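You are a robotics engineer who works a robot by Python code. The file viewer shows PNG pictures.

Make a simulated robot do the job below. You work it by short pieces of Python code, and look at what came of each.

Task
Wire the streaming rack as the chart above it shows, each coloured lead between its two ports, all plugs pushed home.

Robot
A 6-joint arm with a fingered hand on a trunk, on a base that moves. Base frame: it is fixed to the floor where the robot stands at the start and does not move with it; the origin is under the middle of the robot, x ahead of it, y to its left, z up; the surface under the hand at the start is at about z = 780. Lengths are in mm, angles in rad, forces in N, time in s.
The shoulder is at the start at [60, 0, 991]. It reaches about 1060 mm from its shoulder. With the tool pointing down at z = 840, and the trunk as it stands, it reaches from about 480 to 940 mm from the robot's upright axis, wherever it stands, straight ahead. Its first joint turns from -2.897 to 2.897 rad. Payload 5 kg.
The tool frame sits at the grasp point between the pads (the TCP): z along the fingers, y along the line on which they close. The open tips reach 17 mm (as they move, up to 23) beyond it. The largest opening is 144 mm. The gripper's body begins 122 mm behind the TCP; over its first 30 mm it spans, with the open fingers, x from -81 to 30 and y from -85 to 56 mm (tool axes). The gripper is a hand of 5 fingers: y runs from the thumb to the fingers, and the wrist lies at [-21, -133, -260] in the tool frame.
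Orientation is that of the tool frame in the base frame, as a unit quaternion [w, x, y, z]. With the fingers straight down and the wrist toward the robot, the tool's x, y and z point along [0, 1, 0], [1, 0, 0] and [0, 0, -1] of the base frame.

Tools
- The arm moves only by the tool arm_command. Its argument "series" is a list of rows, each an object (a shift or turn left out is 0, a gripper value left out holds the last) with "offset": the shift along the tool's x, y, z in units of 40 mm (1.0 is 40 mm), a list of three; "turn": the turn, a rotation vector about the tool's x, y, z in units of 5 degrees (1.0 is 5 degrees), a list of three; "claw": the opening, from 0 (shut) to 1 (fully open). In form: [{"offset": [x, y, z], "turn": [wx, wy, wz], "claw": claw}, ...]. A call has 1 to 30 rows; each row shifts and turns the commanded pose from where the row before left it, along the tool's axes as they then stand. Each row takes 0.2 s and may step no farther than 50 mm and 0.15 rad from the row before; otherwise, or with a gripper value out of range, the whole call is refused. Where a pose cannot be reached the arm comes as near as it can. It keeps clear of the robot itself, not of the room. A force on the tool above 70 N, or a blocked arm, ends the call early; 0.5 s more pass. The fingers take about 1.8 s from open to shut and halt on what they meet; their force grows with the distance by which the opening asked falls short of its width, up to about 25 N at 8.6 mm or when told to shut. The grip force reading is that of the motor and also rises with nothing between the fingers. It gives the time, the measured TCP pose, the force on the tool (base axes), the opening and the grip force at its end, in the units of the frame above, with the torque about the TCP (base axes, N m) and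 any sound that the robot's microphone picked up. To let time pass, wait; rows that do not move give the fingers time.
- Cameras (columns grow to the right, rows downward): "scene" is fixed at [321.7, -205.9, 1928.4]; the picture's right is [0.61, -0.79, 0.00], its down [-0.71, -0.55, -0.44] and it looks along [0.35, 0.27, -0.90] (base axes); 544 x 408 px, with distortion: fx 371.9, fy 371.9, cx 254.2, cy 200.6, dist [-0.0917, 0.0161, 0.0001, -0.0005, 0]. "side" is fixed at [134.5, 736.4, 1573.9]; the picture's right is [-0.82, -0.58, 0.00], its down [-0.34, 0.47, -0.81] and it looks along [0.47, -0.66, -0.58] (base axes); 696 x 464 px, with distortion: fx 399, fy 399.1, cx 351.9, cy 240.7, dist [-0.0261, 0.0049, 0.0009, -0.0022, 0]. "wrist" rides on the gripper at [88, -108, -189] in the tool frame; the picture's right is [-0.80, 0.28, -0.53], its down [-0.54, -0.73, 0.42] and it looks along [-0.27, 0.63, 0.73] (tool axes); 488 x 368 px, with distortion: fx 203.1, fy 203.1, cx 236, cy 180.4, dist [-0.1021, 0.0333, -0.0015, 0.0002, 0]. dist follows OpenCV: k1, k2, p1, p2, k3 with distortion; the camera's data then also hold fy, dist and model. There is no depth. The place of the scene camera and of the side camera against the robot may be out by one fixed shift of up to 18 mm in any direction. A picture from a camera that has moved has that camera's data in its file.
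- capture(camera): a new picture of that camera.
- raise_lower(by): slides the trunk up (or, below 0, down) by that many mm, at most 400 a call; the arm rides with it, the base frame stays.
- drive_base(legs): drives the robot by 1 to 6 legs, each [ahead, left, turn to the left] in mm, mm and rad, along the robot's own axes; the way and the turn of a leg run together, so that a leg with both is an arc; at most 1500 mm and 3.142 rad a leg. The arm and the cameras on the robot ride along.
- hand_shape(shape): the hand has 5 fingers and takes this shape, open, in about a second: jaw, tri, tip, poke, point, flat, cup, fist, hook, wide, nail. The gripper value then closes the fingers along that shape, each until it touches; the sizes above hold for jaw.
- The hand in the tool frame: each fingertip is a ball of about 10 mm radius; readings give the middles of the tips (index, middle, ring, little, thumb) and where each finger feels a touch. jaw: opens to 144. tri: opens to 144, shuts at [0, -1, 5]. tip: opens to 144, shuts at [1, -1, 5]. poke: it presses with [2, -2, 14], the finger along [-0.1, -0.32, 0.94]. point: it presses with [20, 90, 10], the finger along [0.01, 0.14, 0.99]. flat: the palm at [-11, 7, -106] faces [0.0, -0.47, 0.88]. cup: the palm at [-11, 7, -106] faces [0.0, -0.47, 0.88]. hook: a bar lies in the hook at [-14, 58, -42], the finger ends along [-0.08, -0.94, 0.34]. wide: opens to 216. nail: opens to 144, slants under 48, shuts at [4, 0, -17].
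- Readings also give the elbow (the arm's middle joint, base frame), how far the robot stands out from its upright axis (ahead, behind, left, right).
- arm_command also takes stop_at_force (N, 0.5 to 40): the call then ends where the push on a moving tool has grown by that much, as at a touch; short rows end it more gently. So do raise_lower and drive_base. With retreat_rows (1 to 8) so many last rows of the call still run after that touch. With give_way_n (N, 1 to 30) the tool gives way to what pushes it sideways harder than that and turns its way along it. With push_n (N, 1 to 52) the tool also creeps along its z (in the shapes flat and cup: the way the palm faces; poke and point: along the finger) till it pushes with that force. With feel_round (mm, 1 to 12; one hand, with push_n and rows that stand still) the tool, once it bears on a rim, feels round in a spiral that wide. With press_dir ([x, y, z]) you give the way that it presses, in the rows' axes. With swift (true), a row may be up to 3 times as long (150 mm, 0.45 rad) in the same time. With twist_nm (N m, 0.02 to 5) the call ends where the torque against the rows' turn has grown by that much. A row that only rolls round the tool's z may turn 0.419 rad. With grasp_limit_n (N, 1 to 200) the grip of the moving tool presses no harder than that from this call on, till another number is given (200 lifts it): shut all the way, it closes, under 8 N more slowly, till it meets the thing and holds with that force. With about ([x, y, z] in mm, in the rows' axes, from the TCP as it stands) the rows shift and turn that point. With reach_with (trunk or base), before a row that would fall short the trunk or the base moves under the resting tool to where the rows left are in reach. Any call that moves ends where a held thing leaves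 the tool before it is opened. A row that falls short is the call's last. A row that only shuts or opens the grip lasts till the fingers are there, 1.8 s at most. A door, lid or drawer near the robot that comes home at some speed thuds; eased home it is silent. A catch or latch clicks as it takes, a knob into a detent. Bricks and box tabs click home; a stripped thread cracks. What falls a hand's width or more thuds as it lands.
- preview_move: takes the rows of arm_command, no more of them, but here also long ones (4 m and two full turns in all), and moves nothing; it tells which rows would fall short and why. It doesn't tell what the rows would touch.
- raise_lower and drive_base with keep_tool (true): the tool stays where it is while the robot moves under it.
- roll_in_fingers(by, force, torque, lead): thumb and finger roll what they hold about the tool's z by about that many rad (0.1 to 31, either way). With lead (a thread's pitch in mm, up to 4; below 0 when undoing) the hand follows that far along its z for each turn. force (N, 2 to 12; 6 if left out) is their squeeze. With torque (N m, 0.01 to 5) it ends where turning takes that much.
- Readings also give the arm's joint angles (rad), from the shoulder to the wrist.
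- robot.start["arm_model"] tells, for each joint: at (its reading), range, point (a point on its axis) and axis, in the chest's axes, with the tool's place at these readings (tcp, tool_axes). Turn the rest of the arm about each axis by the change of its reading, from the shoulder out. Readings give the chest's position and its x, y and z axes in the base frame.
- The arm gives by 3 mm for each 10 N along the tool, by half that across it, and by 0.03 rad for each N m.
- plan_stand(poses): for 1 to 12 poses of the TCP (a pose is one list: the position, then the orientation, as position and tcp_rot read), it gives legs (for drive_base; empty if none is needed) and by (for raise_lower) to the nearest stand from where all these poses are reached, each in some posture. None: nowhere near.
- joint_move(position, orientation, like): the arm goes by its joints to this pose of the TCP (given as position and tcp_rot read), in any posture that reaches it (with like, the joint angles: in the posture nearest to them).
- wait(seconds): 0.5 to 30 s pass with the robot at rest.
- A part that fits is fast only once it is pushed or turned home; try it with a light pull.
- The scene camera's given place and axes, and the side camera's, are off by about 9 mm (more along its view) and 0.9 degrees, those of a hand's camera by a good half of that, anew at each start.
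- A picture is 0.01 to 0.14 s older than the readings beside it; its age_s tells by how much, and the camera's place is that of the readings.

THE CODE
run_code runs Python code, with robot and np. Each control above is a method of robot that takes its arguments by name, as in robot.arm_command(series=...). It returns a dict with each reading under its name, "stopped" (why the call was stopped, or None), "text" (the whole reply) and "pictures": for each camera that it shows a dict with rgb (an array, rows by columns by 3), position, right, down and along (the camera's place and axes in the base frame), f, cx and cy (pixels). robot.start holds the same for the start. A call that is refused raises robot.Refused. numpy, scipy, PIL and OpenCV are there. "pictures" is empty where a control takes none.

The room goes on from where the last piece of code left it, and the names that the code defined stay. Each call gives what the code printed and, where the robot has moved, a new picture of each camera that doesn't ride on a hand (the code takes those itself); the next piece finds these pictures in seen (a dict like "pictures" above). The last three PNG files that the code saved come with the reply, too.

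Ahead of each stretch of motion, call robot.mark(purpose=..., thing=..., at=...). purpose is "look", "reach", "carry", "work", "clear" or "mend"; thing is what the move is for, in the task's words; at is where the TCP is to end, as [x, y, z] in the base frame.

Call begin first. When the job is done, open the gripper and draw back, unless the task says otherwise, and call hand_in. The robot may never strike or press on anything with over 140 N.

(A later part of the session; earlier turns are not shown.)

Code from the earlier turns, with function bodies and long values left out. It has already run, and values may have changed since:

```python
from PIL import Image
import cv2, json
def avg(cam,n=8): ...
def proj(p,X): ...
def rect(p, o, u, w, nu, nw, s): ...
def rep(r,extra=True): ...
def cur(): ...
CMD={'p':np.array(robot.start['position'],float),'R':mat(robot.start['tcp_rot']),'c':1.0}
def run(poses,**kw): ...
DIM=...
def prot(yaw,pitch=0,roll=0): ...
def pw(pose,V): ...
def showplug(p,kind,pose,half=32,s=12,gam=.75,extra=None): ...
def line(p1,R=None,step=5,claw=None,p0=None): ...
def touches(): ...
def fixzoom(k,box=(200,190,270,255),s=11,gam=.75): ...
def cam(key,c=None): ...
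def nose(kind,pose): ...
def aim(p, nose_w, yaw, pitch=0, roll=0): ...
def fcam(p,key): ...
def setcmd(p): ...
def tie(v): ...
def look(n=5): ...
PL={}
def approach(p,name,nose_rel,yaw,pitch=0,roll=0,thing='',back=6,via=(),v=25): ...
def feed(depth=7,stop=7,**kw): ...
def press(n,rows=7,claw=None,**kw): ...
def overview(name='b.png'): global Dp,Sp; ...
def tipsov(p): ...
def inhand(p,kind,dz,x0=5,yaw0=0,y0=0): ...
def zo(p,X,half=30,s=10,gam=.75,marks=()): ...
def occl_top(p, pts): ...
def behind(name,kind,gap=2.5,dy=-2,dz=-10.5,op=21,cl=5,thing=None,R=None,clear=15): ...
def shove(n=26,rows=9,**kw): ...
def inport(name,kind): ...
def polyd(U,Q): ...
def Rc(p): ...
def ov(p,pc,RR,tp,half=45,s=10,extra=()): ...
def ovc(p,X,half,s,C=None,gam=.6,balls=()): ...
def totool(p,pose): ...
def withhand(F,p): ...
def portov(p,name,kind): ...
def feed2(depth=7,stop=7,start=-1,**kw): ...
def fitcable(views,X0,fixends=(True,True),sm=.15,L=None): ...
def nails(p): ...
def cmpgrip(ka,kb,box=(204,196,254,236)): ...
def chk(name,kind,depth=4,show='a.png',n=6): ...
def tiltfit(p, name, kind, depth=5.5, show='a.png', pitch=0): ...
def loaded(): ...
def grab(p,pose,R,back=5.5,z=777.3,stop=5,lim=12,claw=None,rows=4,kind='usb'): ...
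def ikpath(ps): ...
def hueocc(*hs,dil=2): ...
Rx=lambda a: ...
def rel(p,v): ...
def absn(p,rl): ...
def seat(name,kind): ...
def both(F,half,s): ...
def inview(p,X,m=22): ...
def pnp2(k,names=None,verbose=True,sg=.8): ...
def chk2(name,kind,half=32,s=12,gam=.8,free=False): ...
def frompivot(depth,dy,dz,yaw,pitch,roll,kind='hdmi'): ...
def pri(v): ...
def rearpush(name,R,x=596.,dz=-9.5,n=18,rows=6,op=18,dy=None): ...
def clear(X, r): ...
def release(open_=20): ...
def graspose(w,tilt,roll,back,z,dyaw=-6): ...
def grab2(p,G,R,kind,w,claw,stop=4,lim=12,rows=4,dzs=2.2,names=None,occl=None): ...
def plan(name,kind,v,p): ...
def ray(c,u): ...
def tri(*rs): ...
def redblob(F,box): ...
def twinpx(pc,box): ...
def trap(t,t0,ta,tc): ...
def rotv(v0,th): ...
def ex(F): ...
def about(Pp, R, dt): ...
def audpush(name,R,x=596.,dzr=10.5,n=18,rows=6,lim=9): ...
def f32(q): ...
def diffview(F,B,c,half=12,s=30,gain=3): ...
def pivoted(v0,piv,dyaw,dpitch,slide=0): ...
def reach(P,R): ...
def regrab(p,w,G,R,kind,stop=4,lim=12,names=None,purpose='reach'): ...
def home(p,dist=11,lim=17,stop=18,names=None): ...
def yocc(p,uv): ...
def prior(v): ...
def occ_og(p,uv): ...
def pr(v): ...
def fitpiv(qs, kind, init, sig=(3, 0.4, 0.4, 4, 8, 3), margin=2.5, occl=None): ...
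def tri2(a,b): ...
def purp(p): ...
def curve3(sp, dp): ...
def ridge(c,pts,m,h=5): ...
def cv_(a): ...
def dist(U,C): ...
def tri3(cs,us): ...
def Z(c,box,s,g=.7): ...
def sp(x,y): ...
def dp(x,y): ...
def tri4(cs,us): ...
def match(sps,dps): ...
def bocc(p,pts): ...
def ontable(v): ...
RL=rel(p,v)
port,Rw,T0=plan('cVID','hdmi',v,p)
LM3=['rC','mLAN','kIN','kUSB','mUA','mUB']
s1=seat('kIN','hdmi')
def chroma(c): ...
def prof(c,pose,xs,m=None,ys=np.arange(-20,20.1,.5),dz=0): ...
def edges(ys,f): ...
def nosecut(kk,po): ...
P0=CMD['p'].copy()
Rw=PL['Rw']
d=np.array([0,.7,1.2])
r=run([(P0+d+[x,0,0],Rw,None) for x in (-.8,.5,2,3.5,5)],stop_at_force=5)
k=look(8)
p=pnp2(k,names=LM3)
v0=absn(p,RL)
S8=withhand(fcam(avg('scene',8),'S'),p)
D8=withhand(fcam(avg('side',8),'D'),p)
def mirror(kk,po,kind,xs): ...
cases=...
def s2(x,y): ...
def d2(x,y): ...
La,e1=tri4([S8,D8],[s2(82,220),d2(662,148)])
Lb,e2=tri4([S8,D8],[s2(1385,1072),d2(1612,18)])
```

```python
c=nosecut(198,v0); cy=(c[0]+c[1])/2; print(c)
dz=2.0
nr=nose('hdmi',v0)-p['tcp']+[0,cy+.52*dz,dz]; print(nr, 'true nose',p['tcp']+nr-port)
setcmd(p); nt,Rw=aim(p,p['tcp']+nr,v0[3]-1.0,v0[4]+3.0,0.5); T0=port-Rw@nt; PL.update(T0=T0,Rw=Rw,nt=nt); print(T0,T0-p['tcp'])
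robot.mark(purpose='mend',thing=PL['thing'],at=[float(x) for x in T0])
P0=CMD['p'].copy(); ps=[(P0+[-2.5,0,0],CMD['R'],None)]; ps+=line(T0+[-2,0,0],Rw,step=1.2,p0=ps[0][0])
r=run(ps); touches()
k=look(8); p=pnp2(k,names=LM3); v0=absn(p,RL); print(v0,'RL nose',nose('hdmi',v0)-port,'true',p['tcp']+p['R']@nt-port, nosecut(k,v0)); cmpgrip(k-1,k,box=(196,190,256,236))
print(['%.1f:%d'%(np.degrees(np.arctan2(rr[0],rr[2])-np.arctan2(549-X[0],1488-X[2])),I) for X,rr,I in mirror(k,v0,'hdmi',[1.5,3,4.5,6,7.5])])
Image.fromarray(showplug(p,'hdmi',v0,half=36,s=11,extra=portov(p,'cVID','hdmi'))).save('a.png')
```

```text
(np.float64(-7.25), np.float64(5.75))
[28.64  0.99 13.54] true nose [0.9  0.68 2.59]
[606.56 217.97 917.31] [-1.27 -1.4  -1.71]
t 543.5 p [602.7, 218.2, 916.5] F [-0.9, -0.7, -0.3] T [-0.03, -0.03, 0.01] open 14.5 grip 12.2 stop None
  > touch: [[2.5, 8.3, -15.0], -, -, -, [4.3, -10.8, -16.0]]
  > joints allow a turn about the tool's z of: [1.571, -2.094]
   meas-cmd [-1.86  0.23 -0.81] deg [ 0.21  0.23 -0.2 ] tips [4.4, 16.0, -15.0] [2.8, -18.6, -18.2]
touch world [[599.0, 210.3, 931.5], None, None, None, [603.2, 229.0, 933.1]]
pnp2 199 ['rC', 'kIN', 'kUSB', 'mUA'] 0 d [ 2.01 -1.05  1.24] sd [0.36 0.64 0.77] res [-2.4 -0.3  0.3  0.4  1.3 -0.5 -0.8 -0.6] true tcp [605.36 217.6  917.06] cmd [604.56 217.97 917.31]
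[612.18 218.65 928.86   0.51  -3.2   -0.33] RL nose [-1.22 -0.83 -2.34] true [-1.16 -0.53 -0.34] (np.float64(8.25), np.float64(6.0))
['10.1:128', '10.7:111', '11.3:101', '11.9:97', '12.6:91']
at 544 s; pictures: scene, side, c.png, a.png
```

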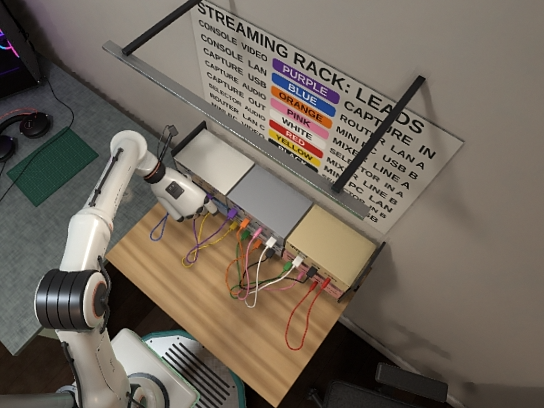

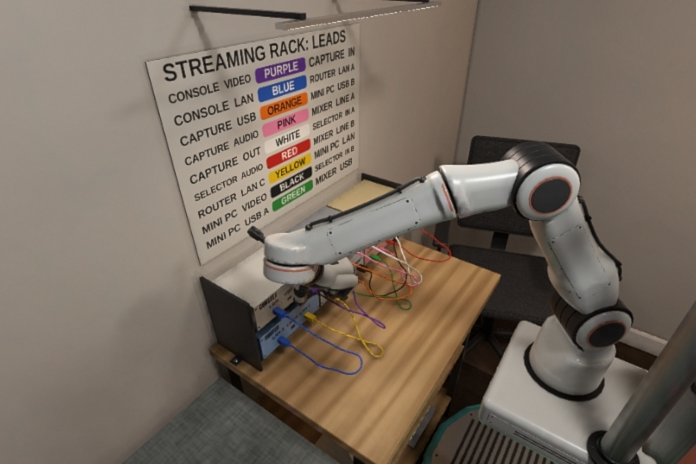

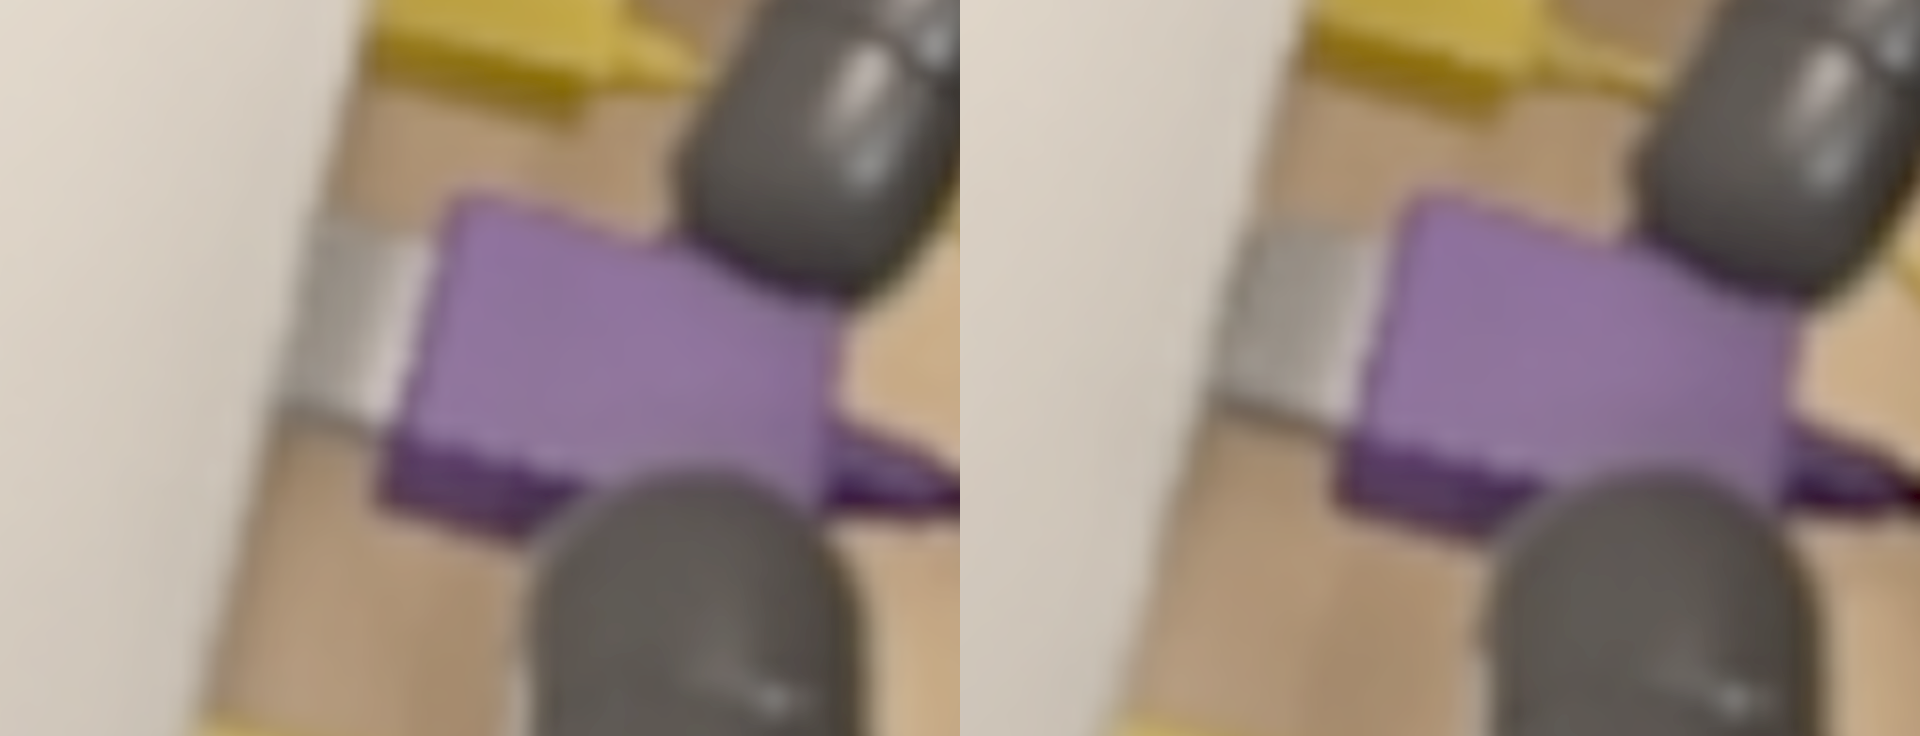

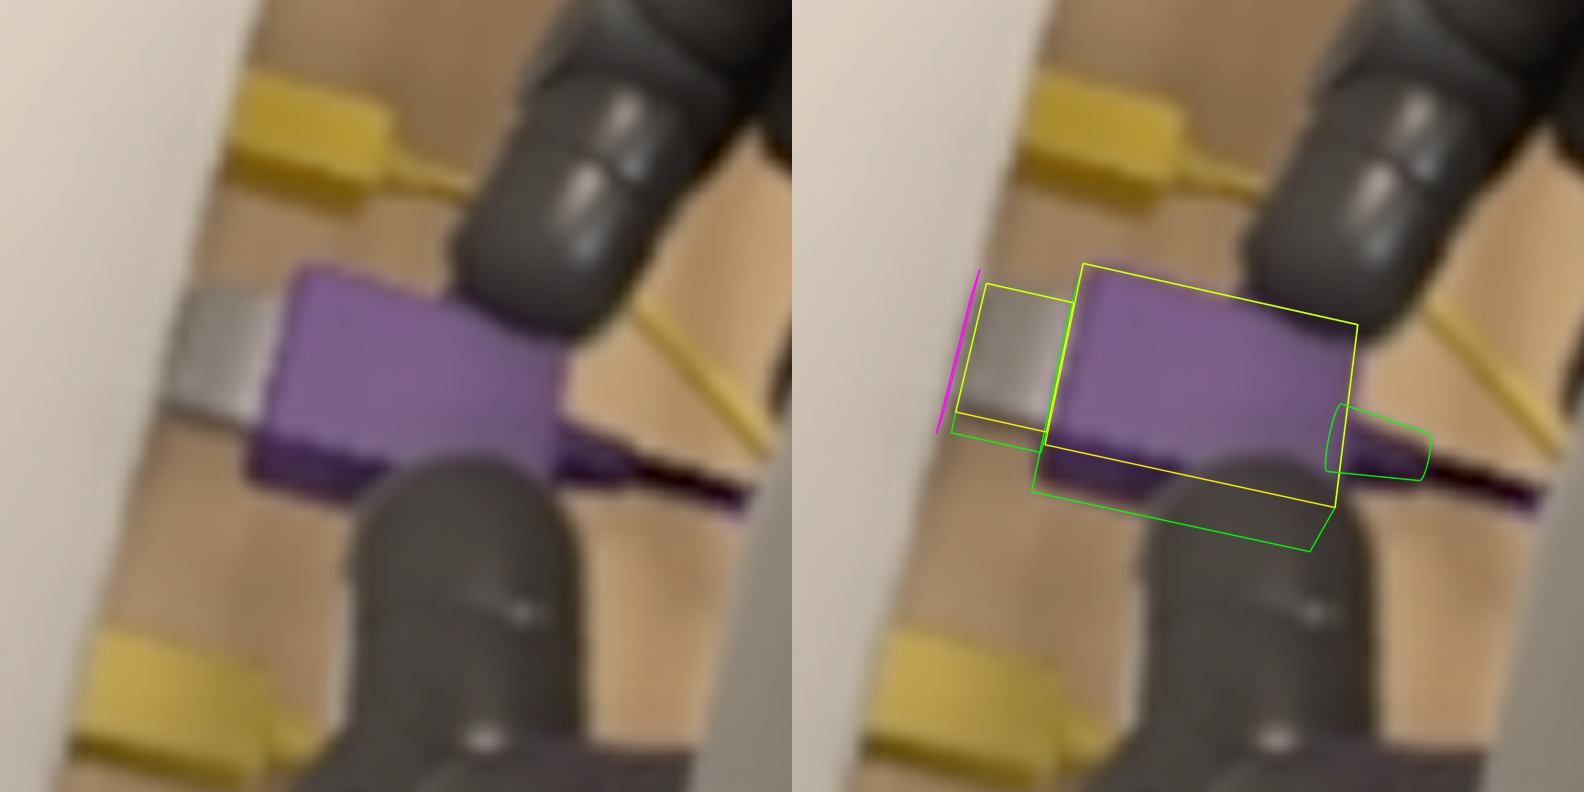

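```python
P0=CMD['p'].copy()+[0,.3,0]; Rw=PL['Rw']
robot.mark(purpose='work',thing=PL['thing'],at=[float(x) for x in P0+[6,0,0]])
r=run([(P0+[x,0,0],Rw,None) for x in (1,2.5,4,5.5,7)],stop_at_force=5); touches()
k=look(8); p=pnp2(k,names=LM3); v0=absn(p,RL); print(v0,'RL nose',nose('hdmi',v0)-port); cmpgrip(k-1,k,box=(196,190,256,236))
Image.fromarray(showplug(p,'hdmi',v0,half=36,s=11,extra=portov(p,'cVID','hdmi'))).save('a.png')
```

```text
t 545.1 p [606.1, 218.4, 917.0] F [-3.0, -0.7, 0.1] T [0.0, -0.03, 0.04] open 14.4 grip 11.8 stop stopped in row 5: the force on the tool changed by as much as was asked; the commanded pose now lies on the row's line, as far along as the tool got
  > touch: [[3.4, 9.4, -15.4], -, -, -, [2.5, -10.7, -17.0]]
  > joints allow a turn about the tool's z of: [1.571, -2.094]
  > stopped in row 5: the force on the tool changed by as much as was asked; the commanded pose now lies on the row's line, as far along as the tool got
   meas-cmd [-5.46  0.13 -0.31] deg [ 0.2   0.12 -0.2 ] tips [4.4, 16.0, -15.0] [2.8, -18.6, -18.2]
touch world [[602.9, 209.3, 932.6], None, None, None, [604.5, 229.4, 933.9]]
pnp2 200 ['rC', 'kIN', 'kUSB', 'mUA'] 0 d [ 1.92  0.43 -0.29] sd [0.48 0.49 0.61] res [ 0.8  0.3 -2.3  0.3 -1.7 -1.   1.8  0.4] true tcp [607.35 217.58 917.27] cmd [611.56 218.27 917.31]
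[614.18 218.62 929.08   0.36  -3.21  -0.4 ] RL nose [ 0.78 -0.92 -2.13]
at 545 s; pictures: scene, side, c.png, a.png
```

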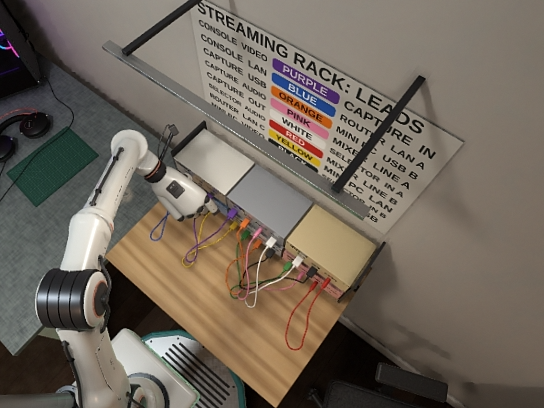

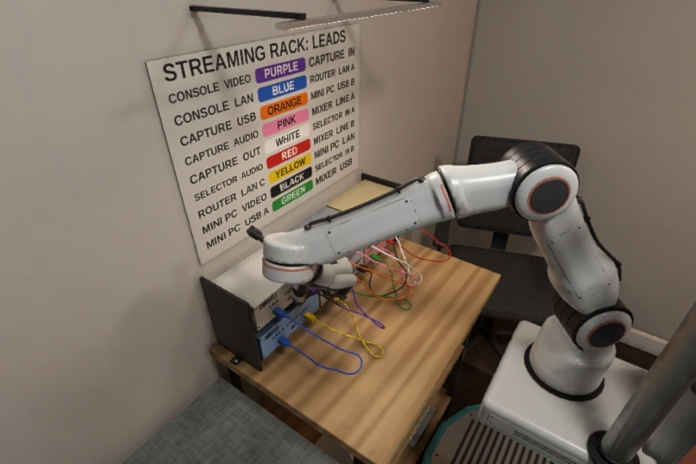

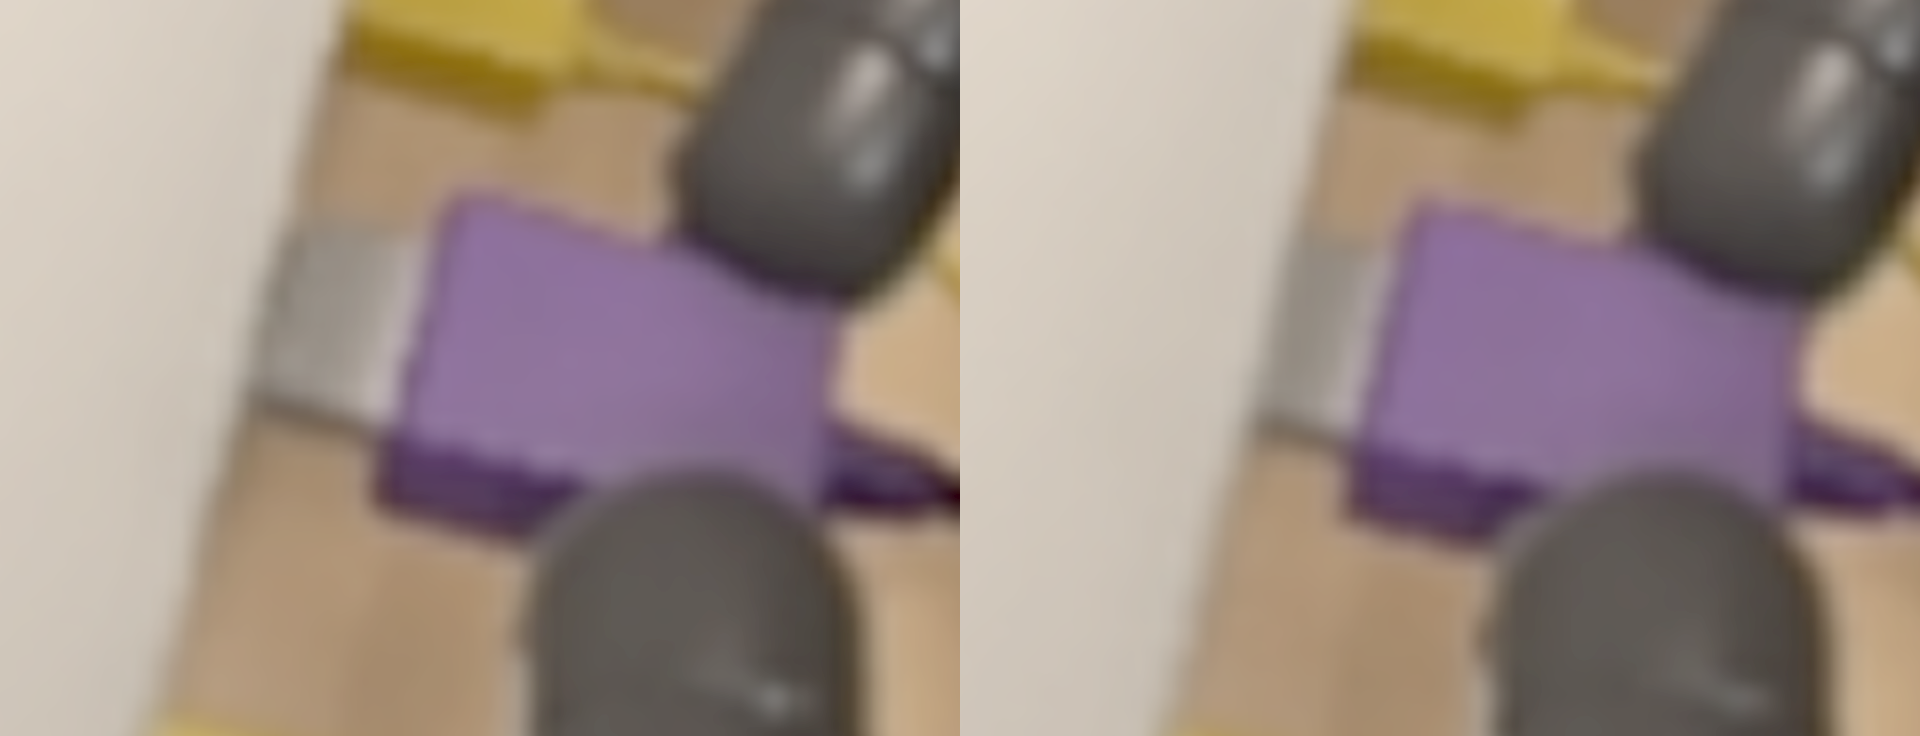

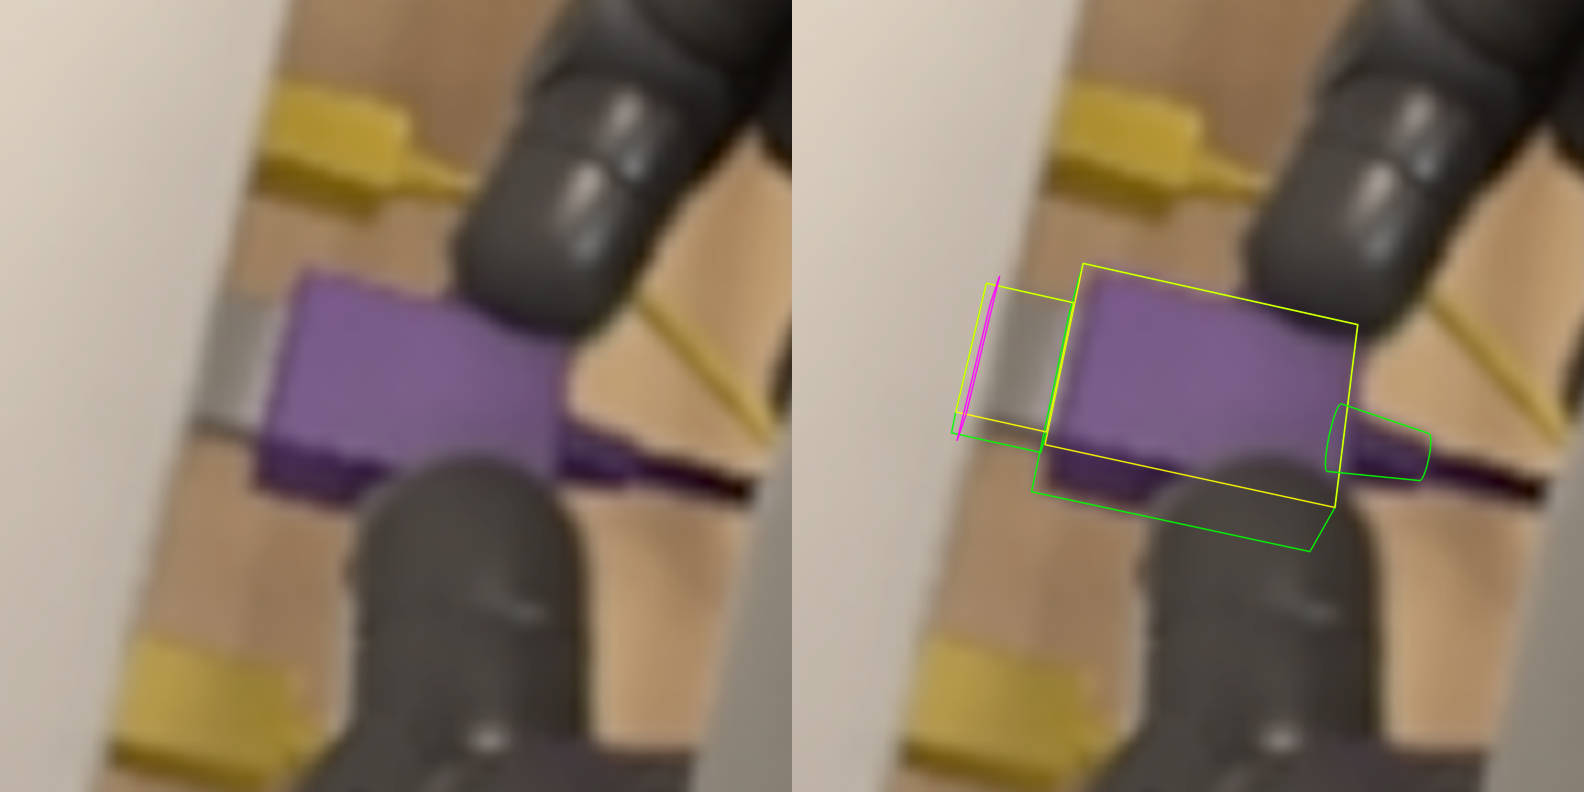

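```python
bx=(196,190,256,236)
Image.fromarray(np.vstack([np.hstack([fixzoom(170,bx,15,.6),fixzoom(196,bx,15,.6)]),np.hstack([fixzoom(168,bx,15,.6),fixzoom(194,bx,15,.6)])])).save('a.png')
q=cam(195); im=rect(q,[port[0],port[1]+70,port[2]+45],[0,-1,0],[0,0,-1],140,80,8).copy(); im=np.clip((im.astype(float)-im.mean())*3+128,0,255).astype(np.uint8)
cv2.rectangle(im,(int((70-7.5)*8),int((45-2.75)*8)),(int((70+7.5)*8),int((45+2.75)*8)),(255,0,255),1)
ims=[im]
for kk in (190,194):
    q=cam(kk); im=rect(q,[port[0],port[1]+70,port[2]+25],[0,-1,0],[0,0,-1],140,45,8).copy()
    cv2.rectangle(im,(int((70-7.5)*8),int((25-2.75)*8)),(int((70+7.5)*8),int((25+2.75)*8)),(255,0,255),1); ims.append(im)
Image.fromarray(np.vstack(ims)).save('b.png')
```

```text
at 545 s; pictures: a.png, b.png
```

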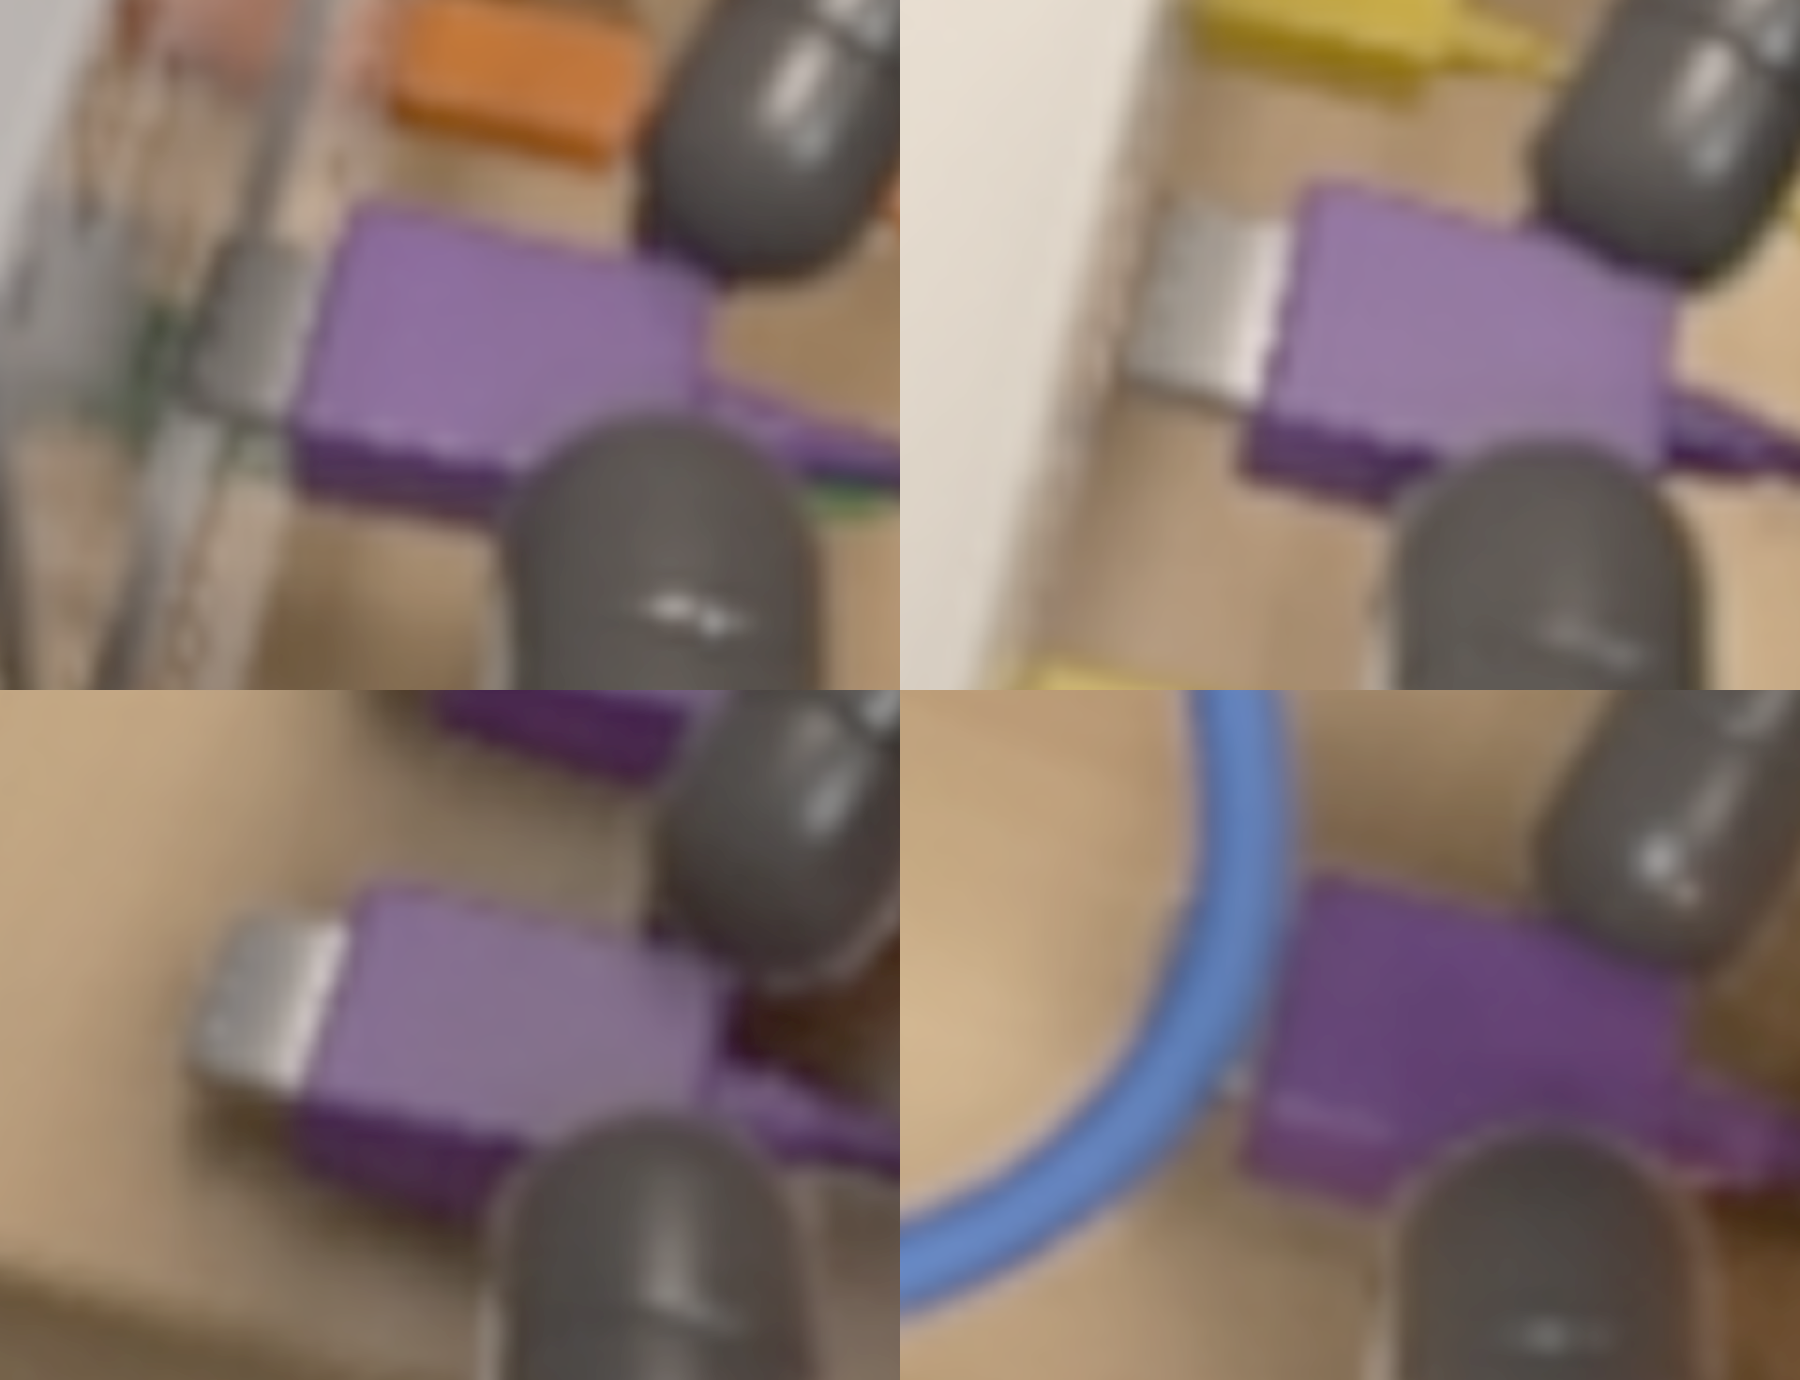

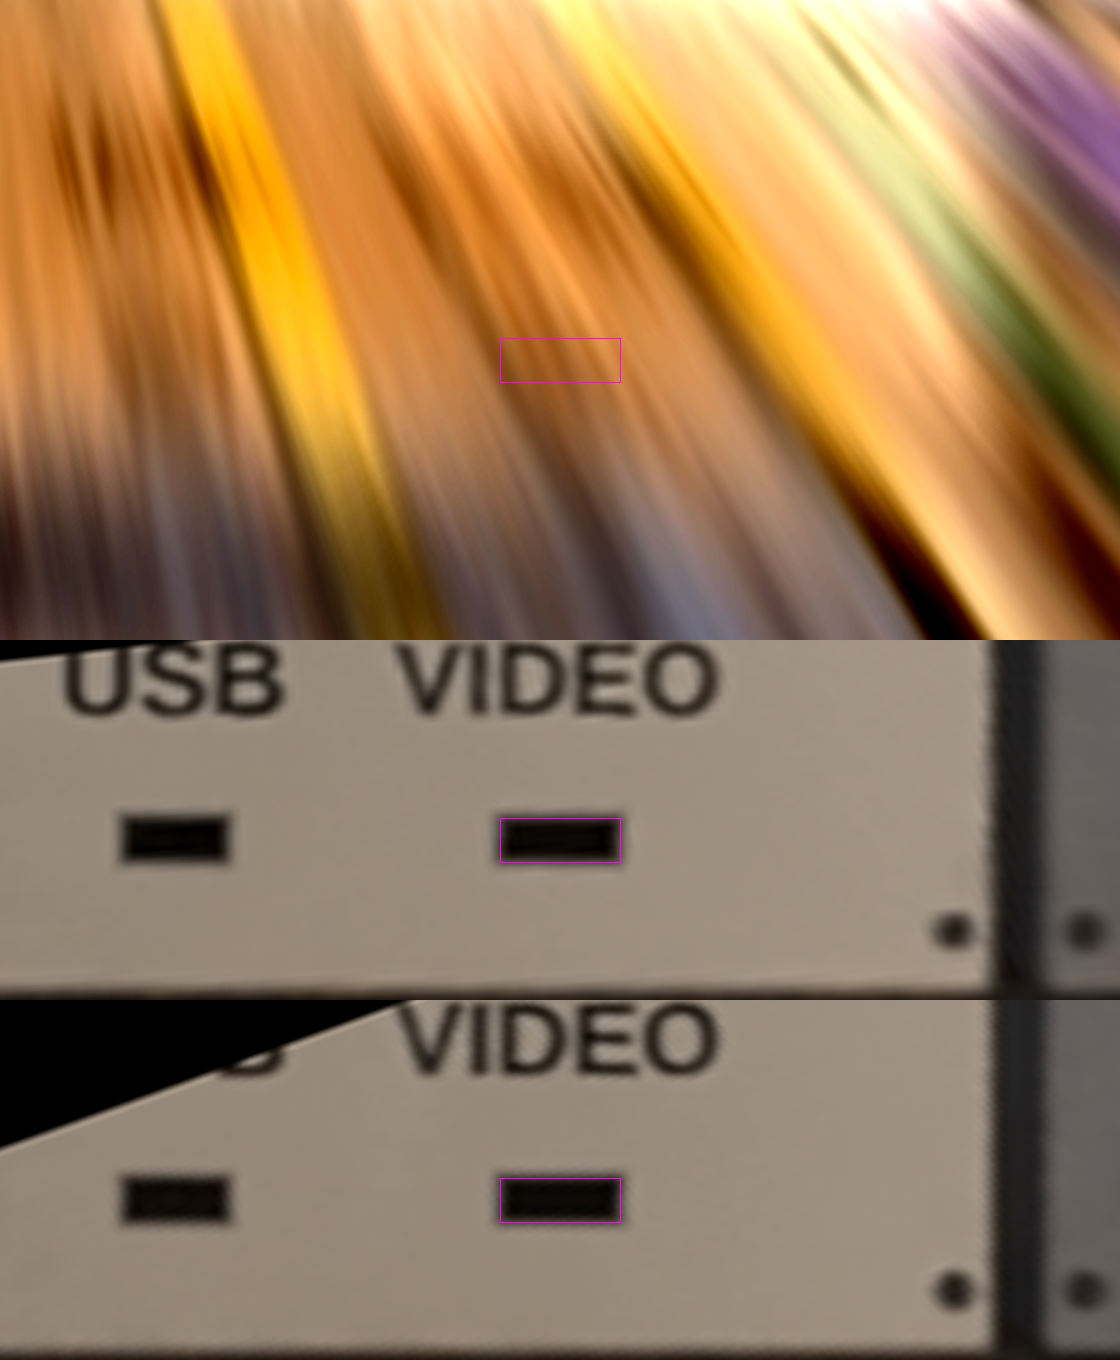

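```python
def edgefit(kk,po,which):
    q=cam(kk); I=f32(q).astype(np.float32); L=I.mean(2); Cc=((I[...,0]+I[...,2])/2-I[...,1]); B=I[...,2]-I[...,1]
    def samp(m,P): uv=proj(q,pw(po,P)).astype(np.float32); return cv2.remap(m,uv[:,0][None],uv[:,1][None],cv2.INTER_CUBIC)[0]
    s=np.arange(-3.5,3.51,.1); o=[]
    if which=='right': T_=np.arange(-1,10.1,1); pts=lambda t:np.c_[np.full(len(s),t),-9.75+s,np.full(len(s),5.25)]; m=B; sg=1
    if which=='left': T_=np.arange(3,11.1,1); pts=lambda t:np.c_[np.full(len(s),t),9.75+s,np.full(len(s),5.25)]; m=L; sg=-1
    if which=='low': T_=np.arange(4,11.1,1); pts=lambda t:np.c_[np.full(len(s),t),9.75+s,np.full(len(s),-5.25)]; m=L; sg=1
    if which=='front': T_=np.arange(-6,5.1,1); pts=lambda t:np.c_[12.6+s,np.full(len(s),t),np.full(len(s),5.25)]; m=I[...,1].copy(); sg=1
    if which=='rear': T_=np.arange(-6,-1.9,1); pts=lambda t:np.c_[-14.6+s,np.full(len(s),t),np.full(len(s),5.25)]; m=B; sg=1
    for t in T_:
        g=sg*np.gradient(samp(m,pts(t))); g=np.clip(g-g.max()*.4,0,None); o.append((g*s).sum()/g.sum())
    a=np.polyfit(T_-T_.mean(),o,1); return '%s %.2f/%.1f'%(which,a[1],np.degrees(a[0]))
for kk in (195,196,197,198,199,200):
    po=absn(cam(kk),RL); print(kk,[edgefit(kk,po,w_) for w_ in ('right','left','low','front','rear')])
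for kk,po in ((170,[609.4,129.2,930.6,0,0,0]),(171,[616,129,930.3,0,0,0]),(175,list(s1))):
    print(kk,[edgefit(kk,np.array(po,float),w_) for w_ in ('right','left','low','front','rear')])
```

```text
195 ['right -0.10/-3.2', 'left -0.96/-1.4', 'low -0.32/-2.4', 'front 1.59/-0.1', 'rear 1.02/4.0']
196 ['right -0.14/-3.0', 'left -1.04/-1.4', 'low -0.31/-2.4', 'front 1.58/-0.0', 'rear 0.96/4.7']
197 ['right -0.06/-3.3', 'left -1.04/-2.0', 'low -0.21/-2.2', 'front 1.03/-1.1', 'rear 0.38/2.6']
198 ['right -0.29/-4.1', 'left -1.42/-2.7', 'low -0.58/-3.2', 'front 0.64/1.6', 'rear -0.05/4.1']
199 ['right -0.18/-4.5', 'left -1.37/-2.0', 'low -0.53/-2.2', 'front 0.88/1.7', 'rear 0.14/2.8']
200 ['right 0.19/-2.1', 'left -0.99/-1.6', 'low -0.13/-2.1', 'front 0.49/0.9', 'rear -0.05/1.8']
170 ['right 0.44/-0.8', 'left 0.24/0.7', 'low 0.26/0.8', 'front 1.58/0.7', 'rear 0.89/-3.2']
171 ['right 0.55/-1.1', 'left 0.04/-1.1', 'low 0.18/0.3', 'front 1.43/-4.9', 'rear 0.88/-4.6']
175 ['right -0.29/4.4', 'left 0.03/3.0', 'low -0.00/2.9', 'front 1.67/-1.8', 'rear 0.20/-5.0']
at 545 s; pictures: none, as the robot has not moved
```

```python
for kk,po in ((193,[483.6,246,788.8,93,-7,0]),(194,list(absn(cam(194),RL)))):
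    print(kk,[edgefit(kk,np.array(po,float),w_) for w_ in ('right','left','low','front','rear')])
dz=3.4; cy=-0.3
nr=nose('hdmi',v0)-p['tcp']+[0,cy+.52*dz,dz]; print(nr, 'true nose',p['tcp']+nr-port)
setcmd(p); nt,Rw=aim(p,p['tcp']+nr,v0[3]-0.5,v0[4]+5.0,3.3); T0=port-Rw@nt; PL.update(T0=T0,Rw=Rw,nt=nt); print(T0,T0-p['tcp'])
robot.mark(purpose='mend',thing=PL['thing'],at=[float(x) for x in T0])
P0=CMD['p'].copy(); ps=[(P0+[-2.8,0,0],CMD['R'],None)]; ps+=line(T0+[-2.2,0,0],Rw,step=.8,p0=ps[0][0]); print(len(ps))
r=run(ps); touches()
k=look(8); p=pnp2(k,names=LM3); v0=absn(p,RL); print(v0,'RL nose',nose('hdmi',v0)-port,'true',p['tcp']+p['R']@nt-port); cmpgrip(k-1,k,box=(196,190,256,236))
print([edgefit(k,v0,w_) for w_ in ('right','left','low','front','rear')])
Image.fromarray(showplug(p,'hdmi',v0,half=36,s=11,extra=portov(p,'cVID','hdmi'))).save('a.png')
```

```text
193 ['right 0.01/1.2', 'left 0.29/1.5', 'low -0.23/-1.0', 'front 1.33/2.4', 'rear 0.83/-1.7']
194 ['right 0.16/-2.1', 'left 0.03/3.3', 'low 0.06/-2.5', 'front 2.10/-1.8', 'rear 0.87/1.6']
[28.99  2.65 13.96] true nose [0.78 0.55 1.27]
[606.14 216.34 917.09] [-1.21 -1.23 -0.18]
3
t 546.0 p [604.5, 217.3, 916.0] F [-0.1, -0.7, -0.5] T [0.04, -0.03, -0.02] open 14.4 grip 12.2 stop None
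  > touch: [[3.0, 9.2, -15.3], -, -, -, [4.5, -10.7, -16.9]]
  > joints allow a turn about the tool's z of: [1.571, -2.094]
   meas-cmd [ 0.56  0.96 -1.09] deg [ 0.19 -0.04  0.25] tips [4.4, 16.0, -15.0] [2.8, -18.6, -18.2]
touch world [[601.5, 209.3, 932.0], None, None, None, [605.4, 229.0, 932.8]]
pnp2 201 ['mLAN', 'kIN', 'kUSB', 'mUA'] 0 d [ 1.83 -0.78  0.29] sd [0.54 0.75 0.7 ] res [ 1.  -0.  -1.9  1.  -1.2 -0.8  3.  -1.9] true tcp [605.79 217.2  916.29] cmd [603.94 216.34 917.09]
[612.98 218.87 927.81   0.18  -4.99  -3.45] RL nose [-0.47 -0.74 -4.09] true [-0.37  0.91 -0.78]
['right -0.26/-5.3', 'left -1.41/-2.4', 'low -0.48/-1.8', 'front 0.81/1.7', 'rear 0.15/3.9']
at 546 s; pictures: scene, side, c.png, a.png
```

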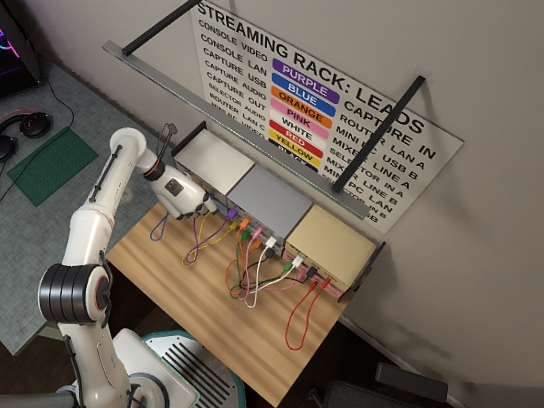

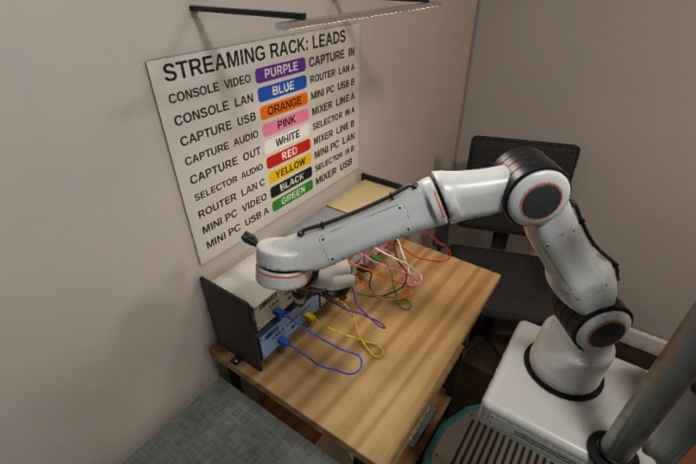

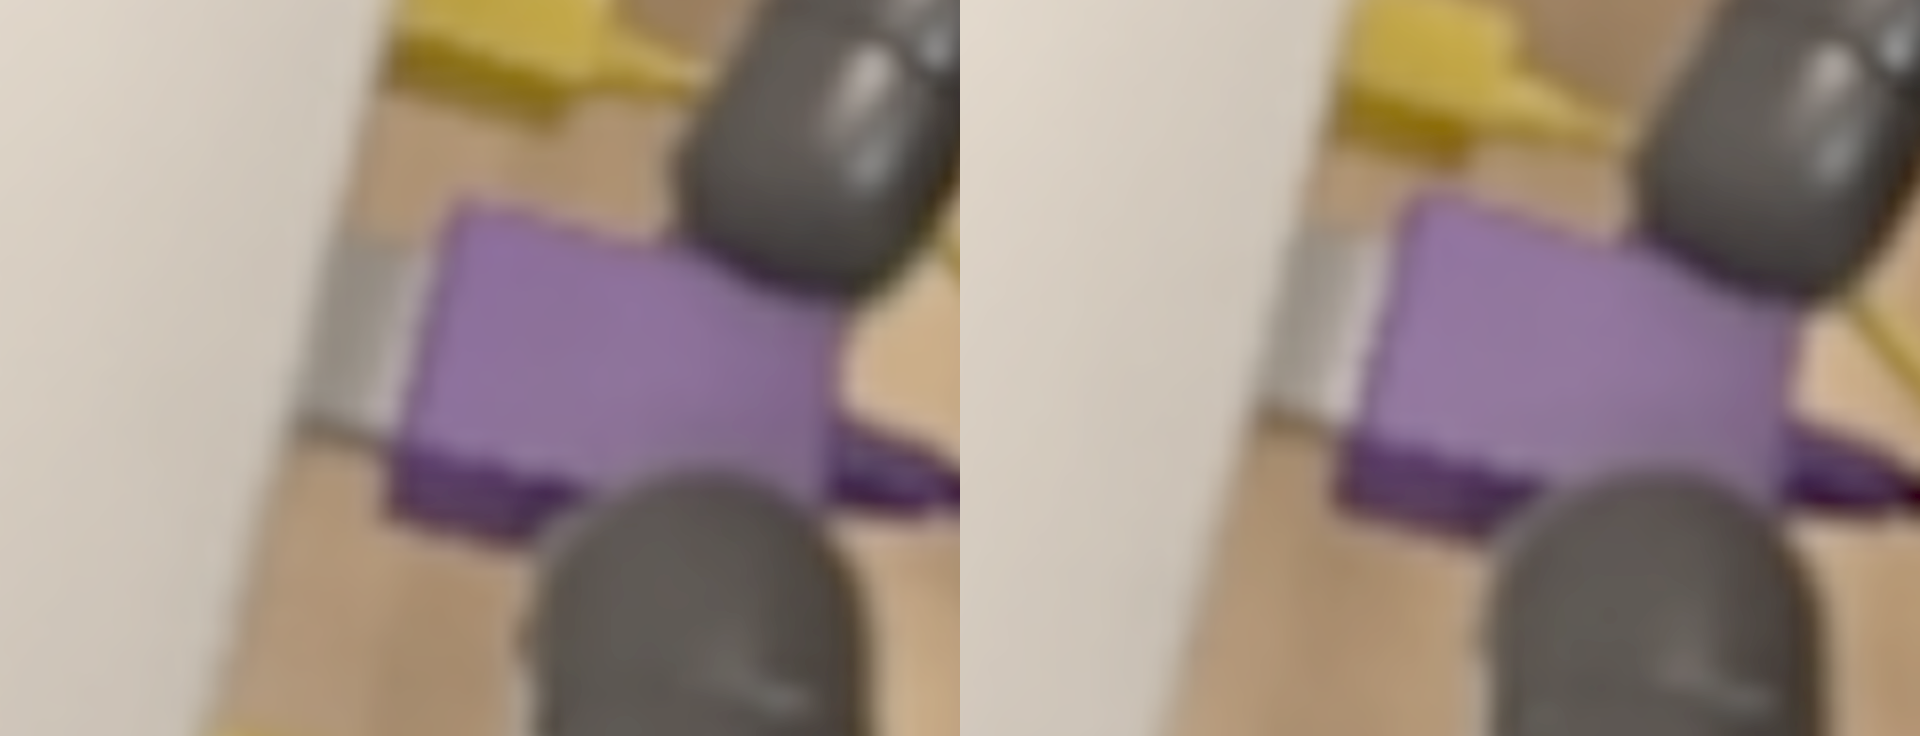

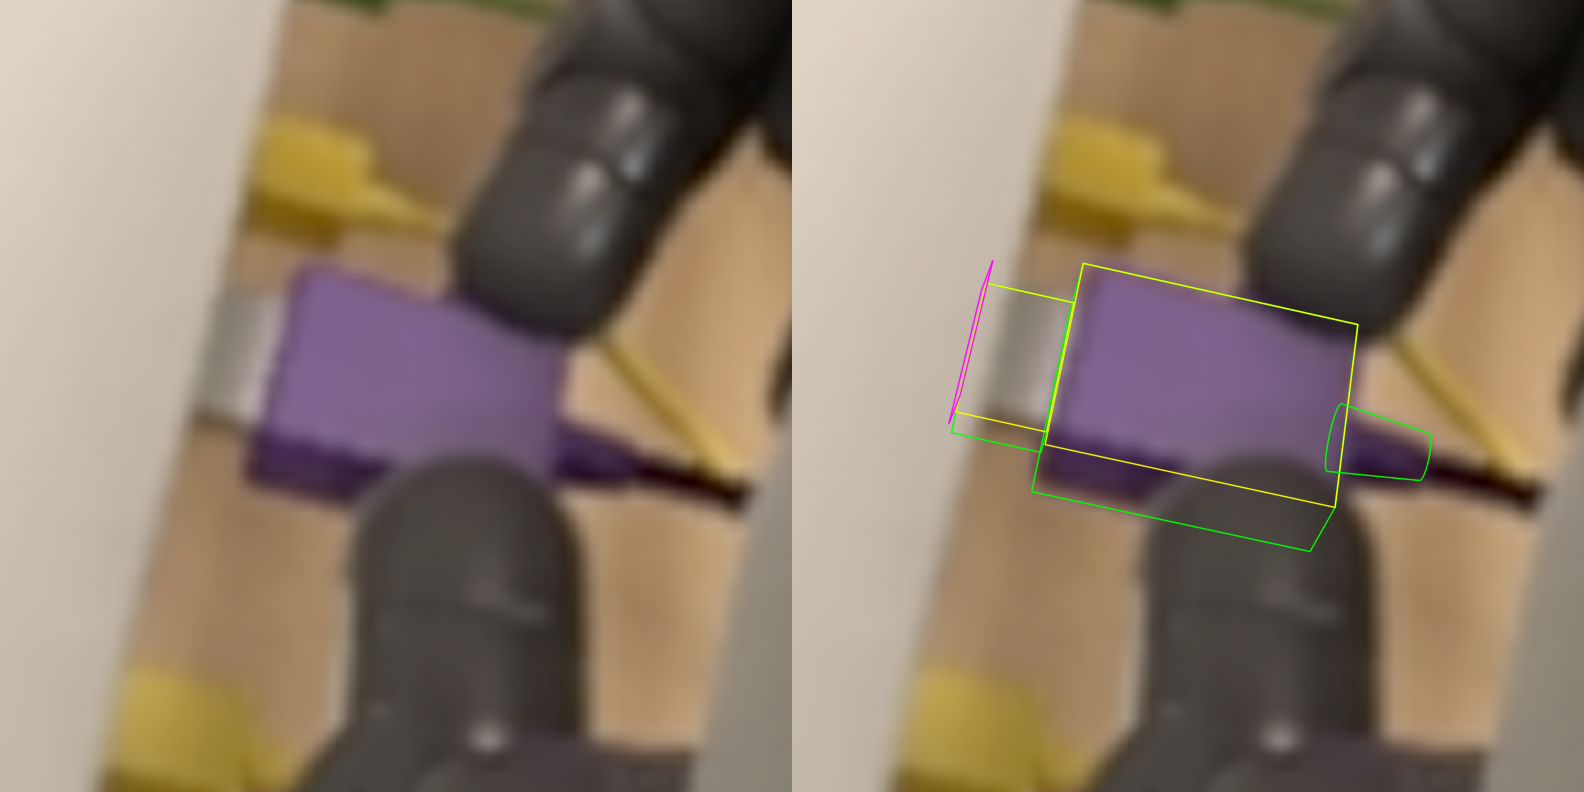

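```python
P0=CMD['p'].copy()+[0,0,.2]; Rw=PL['Rw']
robot.mark(purpose='work',thing=PL['thing'],at=[float(x) for x in P0+[6,0,0]])
r=run([(P0+[x,0,0],Rw,None) for x in (1.2,2.7,4.2,5.7,7.2)],stop_at_force=5); touches()
k=look(8); p=pnp2(k,names=LM3); v0=absn(p,RL); print(v0,'RL nose',nose('hdmi',v0)-port,'true',p['tcp']+p['R']@nt-port); cmpgrip(k-1,k,box=(196,190,256,236))
print([edgefit(k,v0,w_) for w_ in ('right','left','low','front','rear')])
Image.fromarray(showplug(p,'hdmi',v0,half=36,s=11,extra=portov(p,'cVID','hdmi'))).save('a.png')
```

```text
t 547.4 p [605.7, 216.9, 917.3] F [-2.0, -0.5, 0.7] T [0.01, -0.03, 0.03] open 14.4 grip 11.8 stop stopped in row 5: the force on the tool changed by as much as was asked; the commanded pose now lies on the row's line, as far along as the tool got
  > touch: [[3.6, 8.8, -15.0], -, -, -, [4.1, -10.2, -17.0]]
  > joints allow a turn about the tool's z of: [1.571, -2.094]
  > stopped in row 5: the force on the tool changed by as much as was asked; the commanded pose now lies on the row's line, as far along as the tool got
   meas-cmd [-5.44  0.56  0.01] deg [ 0.04 -0.25  0.36] tips [4.4, 16.0, -15.0] [4.2, -19.1, -17.8]
touch world [[603.4, 209.3, 933.2], None, None, None, [606.1, 228.2, 934.1]]
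pnp2 202 ['mLAN', 'kIN', 'kUSB', 'mUA', 'mUB'] 0 d [ 2.24 -0.52  0.12] sd [0.46 0.66 0.62] res [ 0.3  0.2 -3.   2.1 -2.5 -0.2  1.4 -1.6  1.9 -1.8] true tcp [606.9  216.19 917.47] cmd [611.14 216.34 917.29]
[614.06 217.9  929.     0.25  -4.87  -3.64] RL nose [ 0.62 -1.68 -2.85] true [ 0.71 -0.02  0.46]
['right -0.24/-5.3', 'left -1.35/-0.6', 'low -0.35/-2.8', 'front 0.69/1.6', 'rear -0.01/4.2']
at 547 s; pictures: scene, side, c.png, a.png
```

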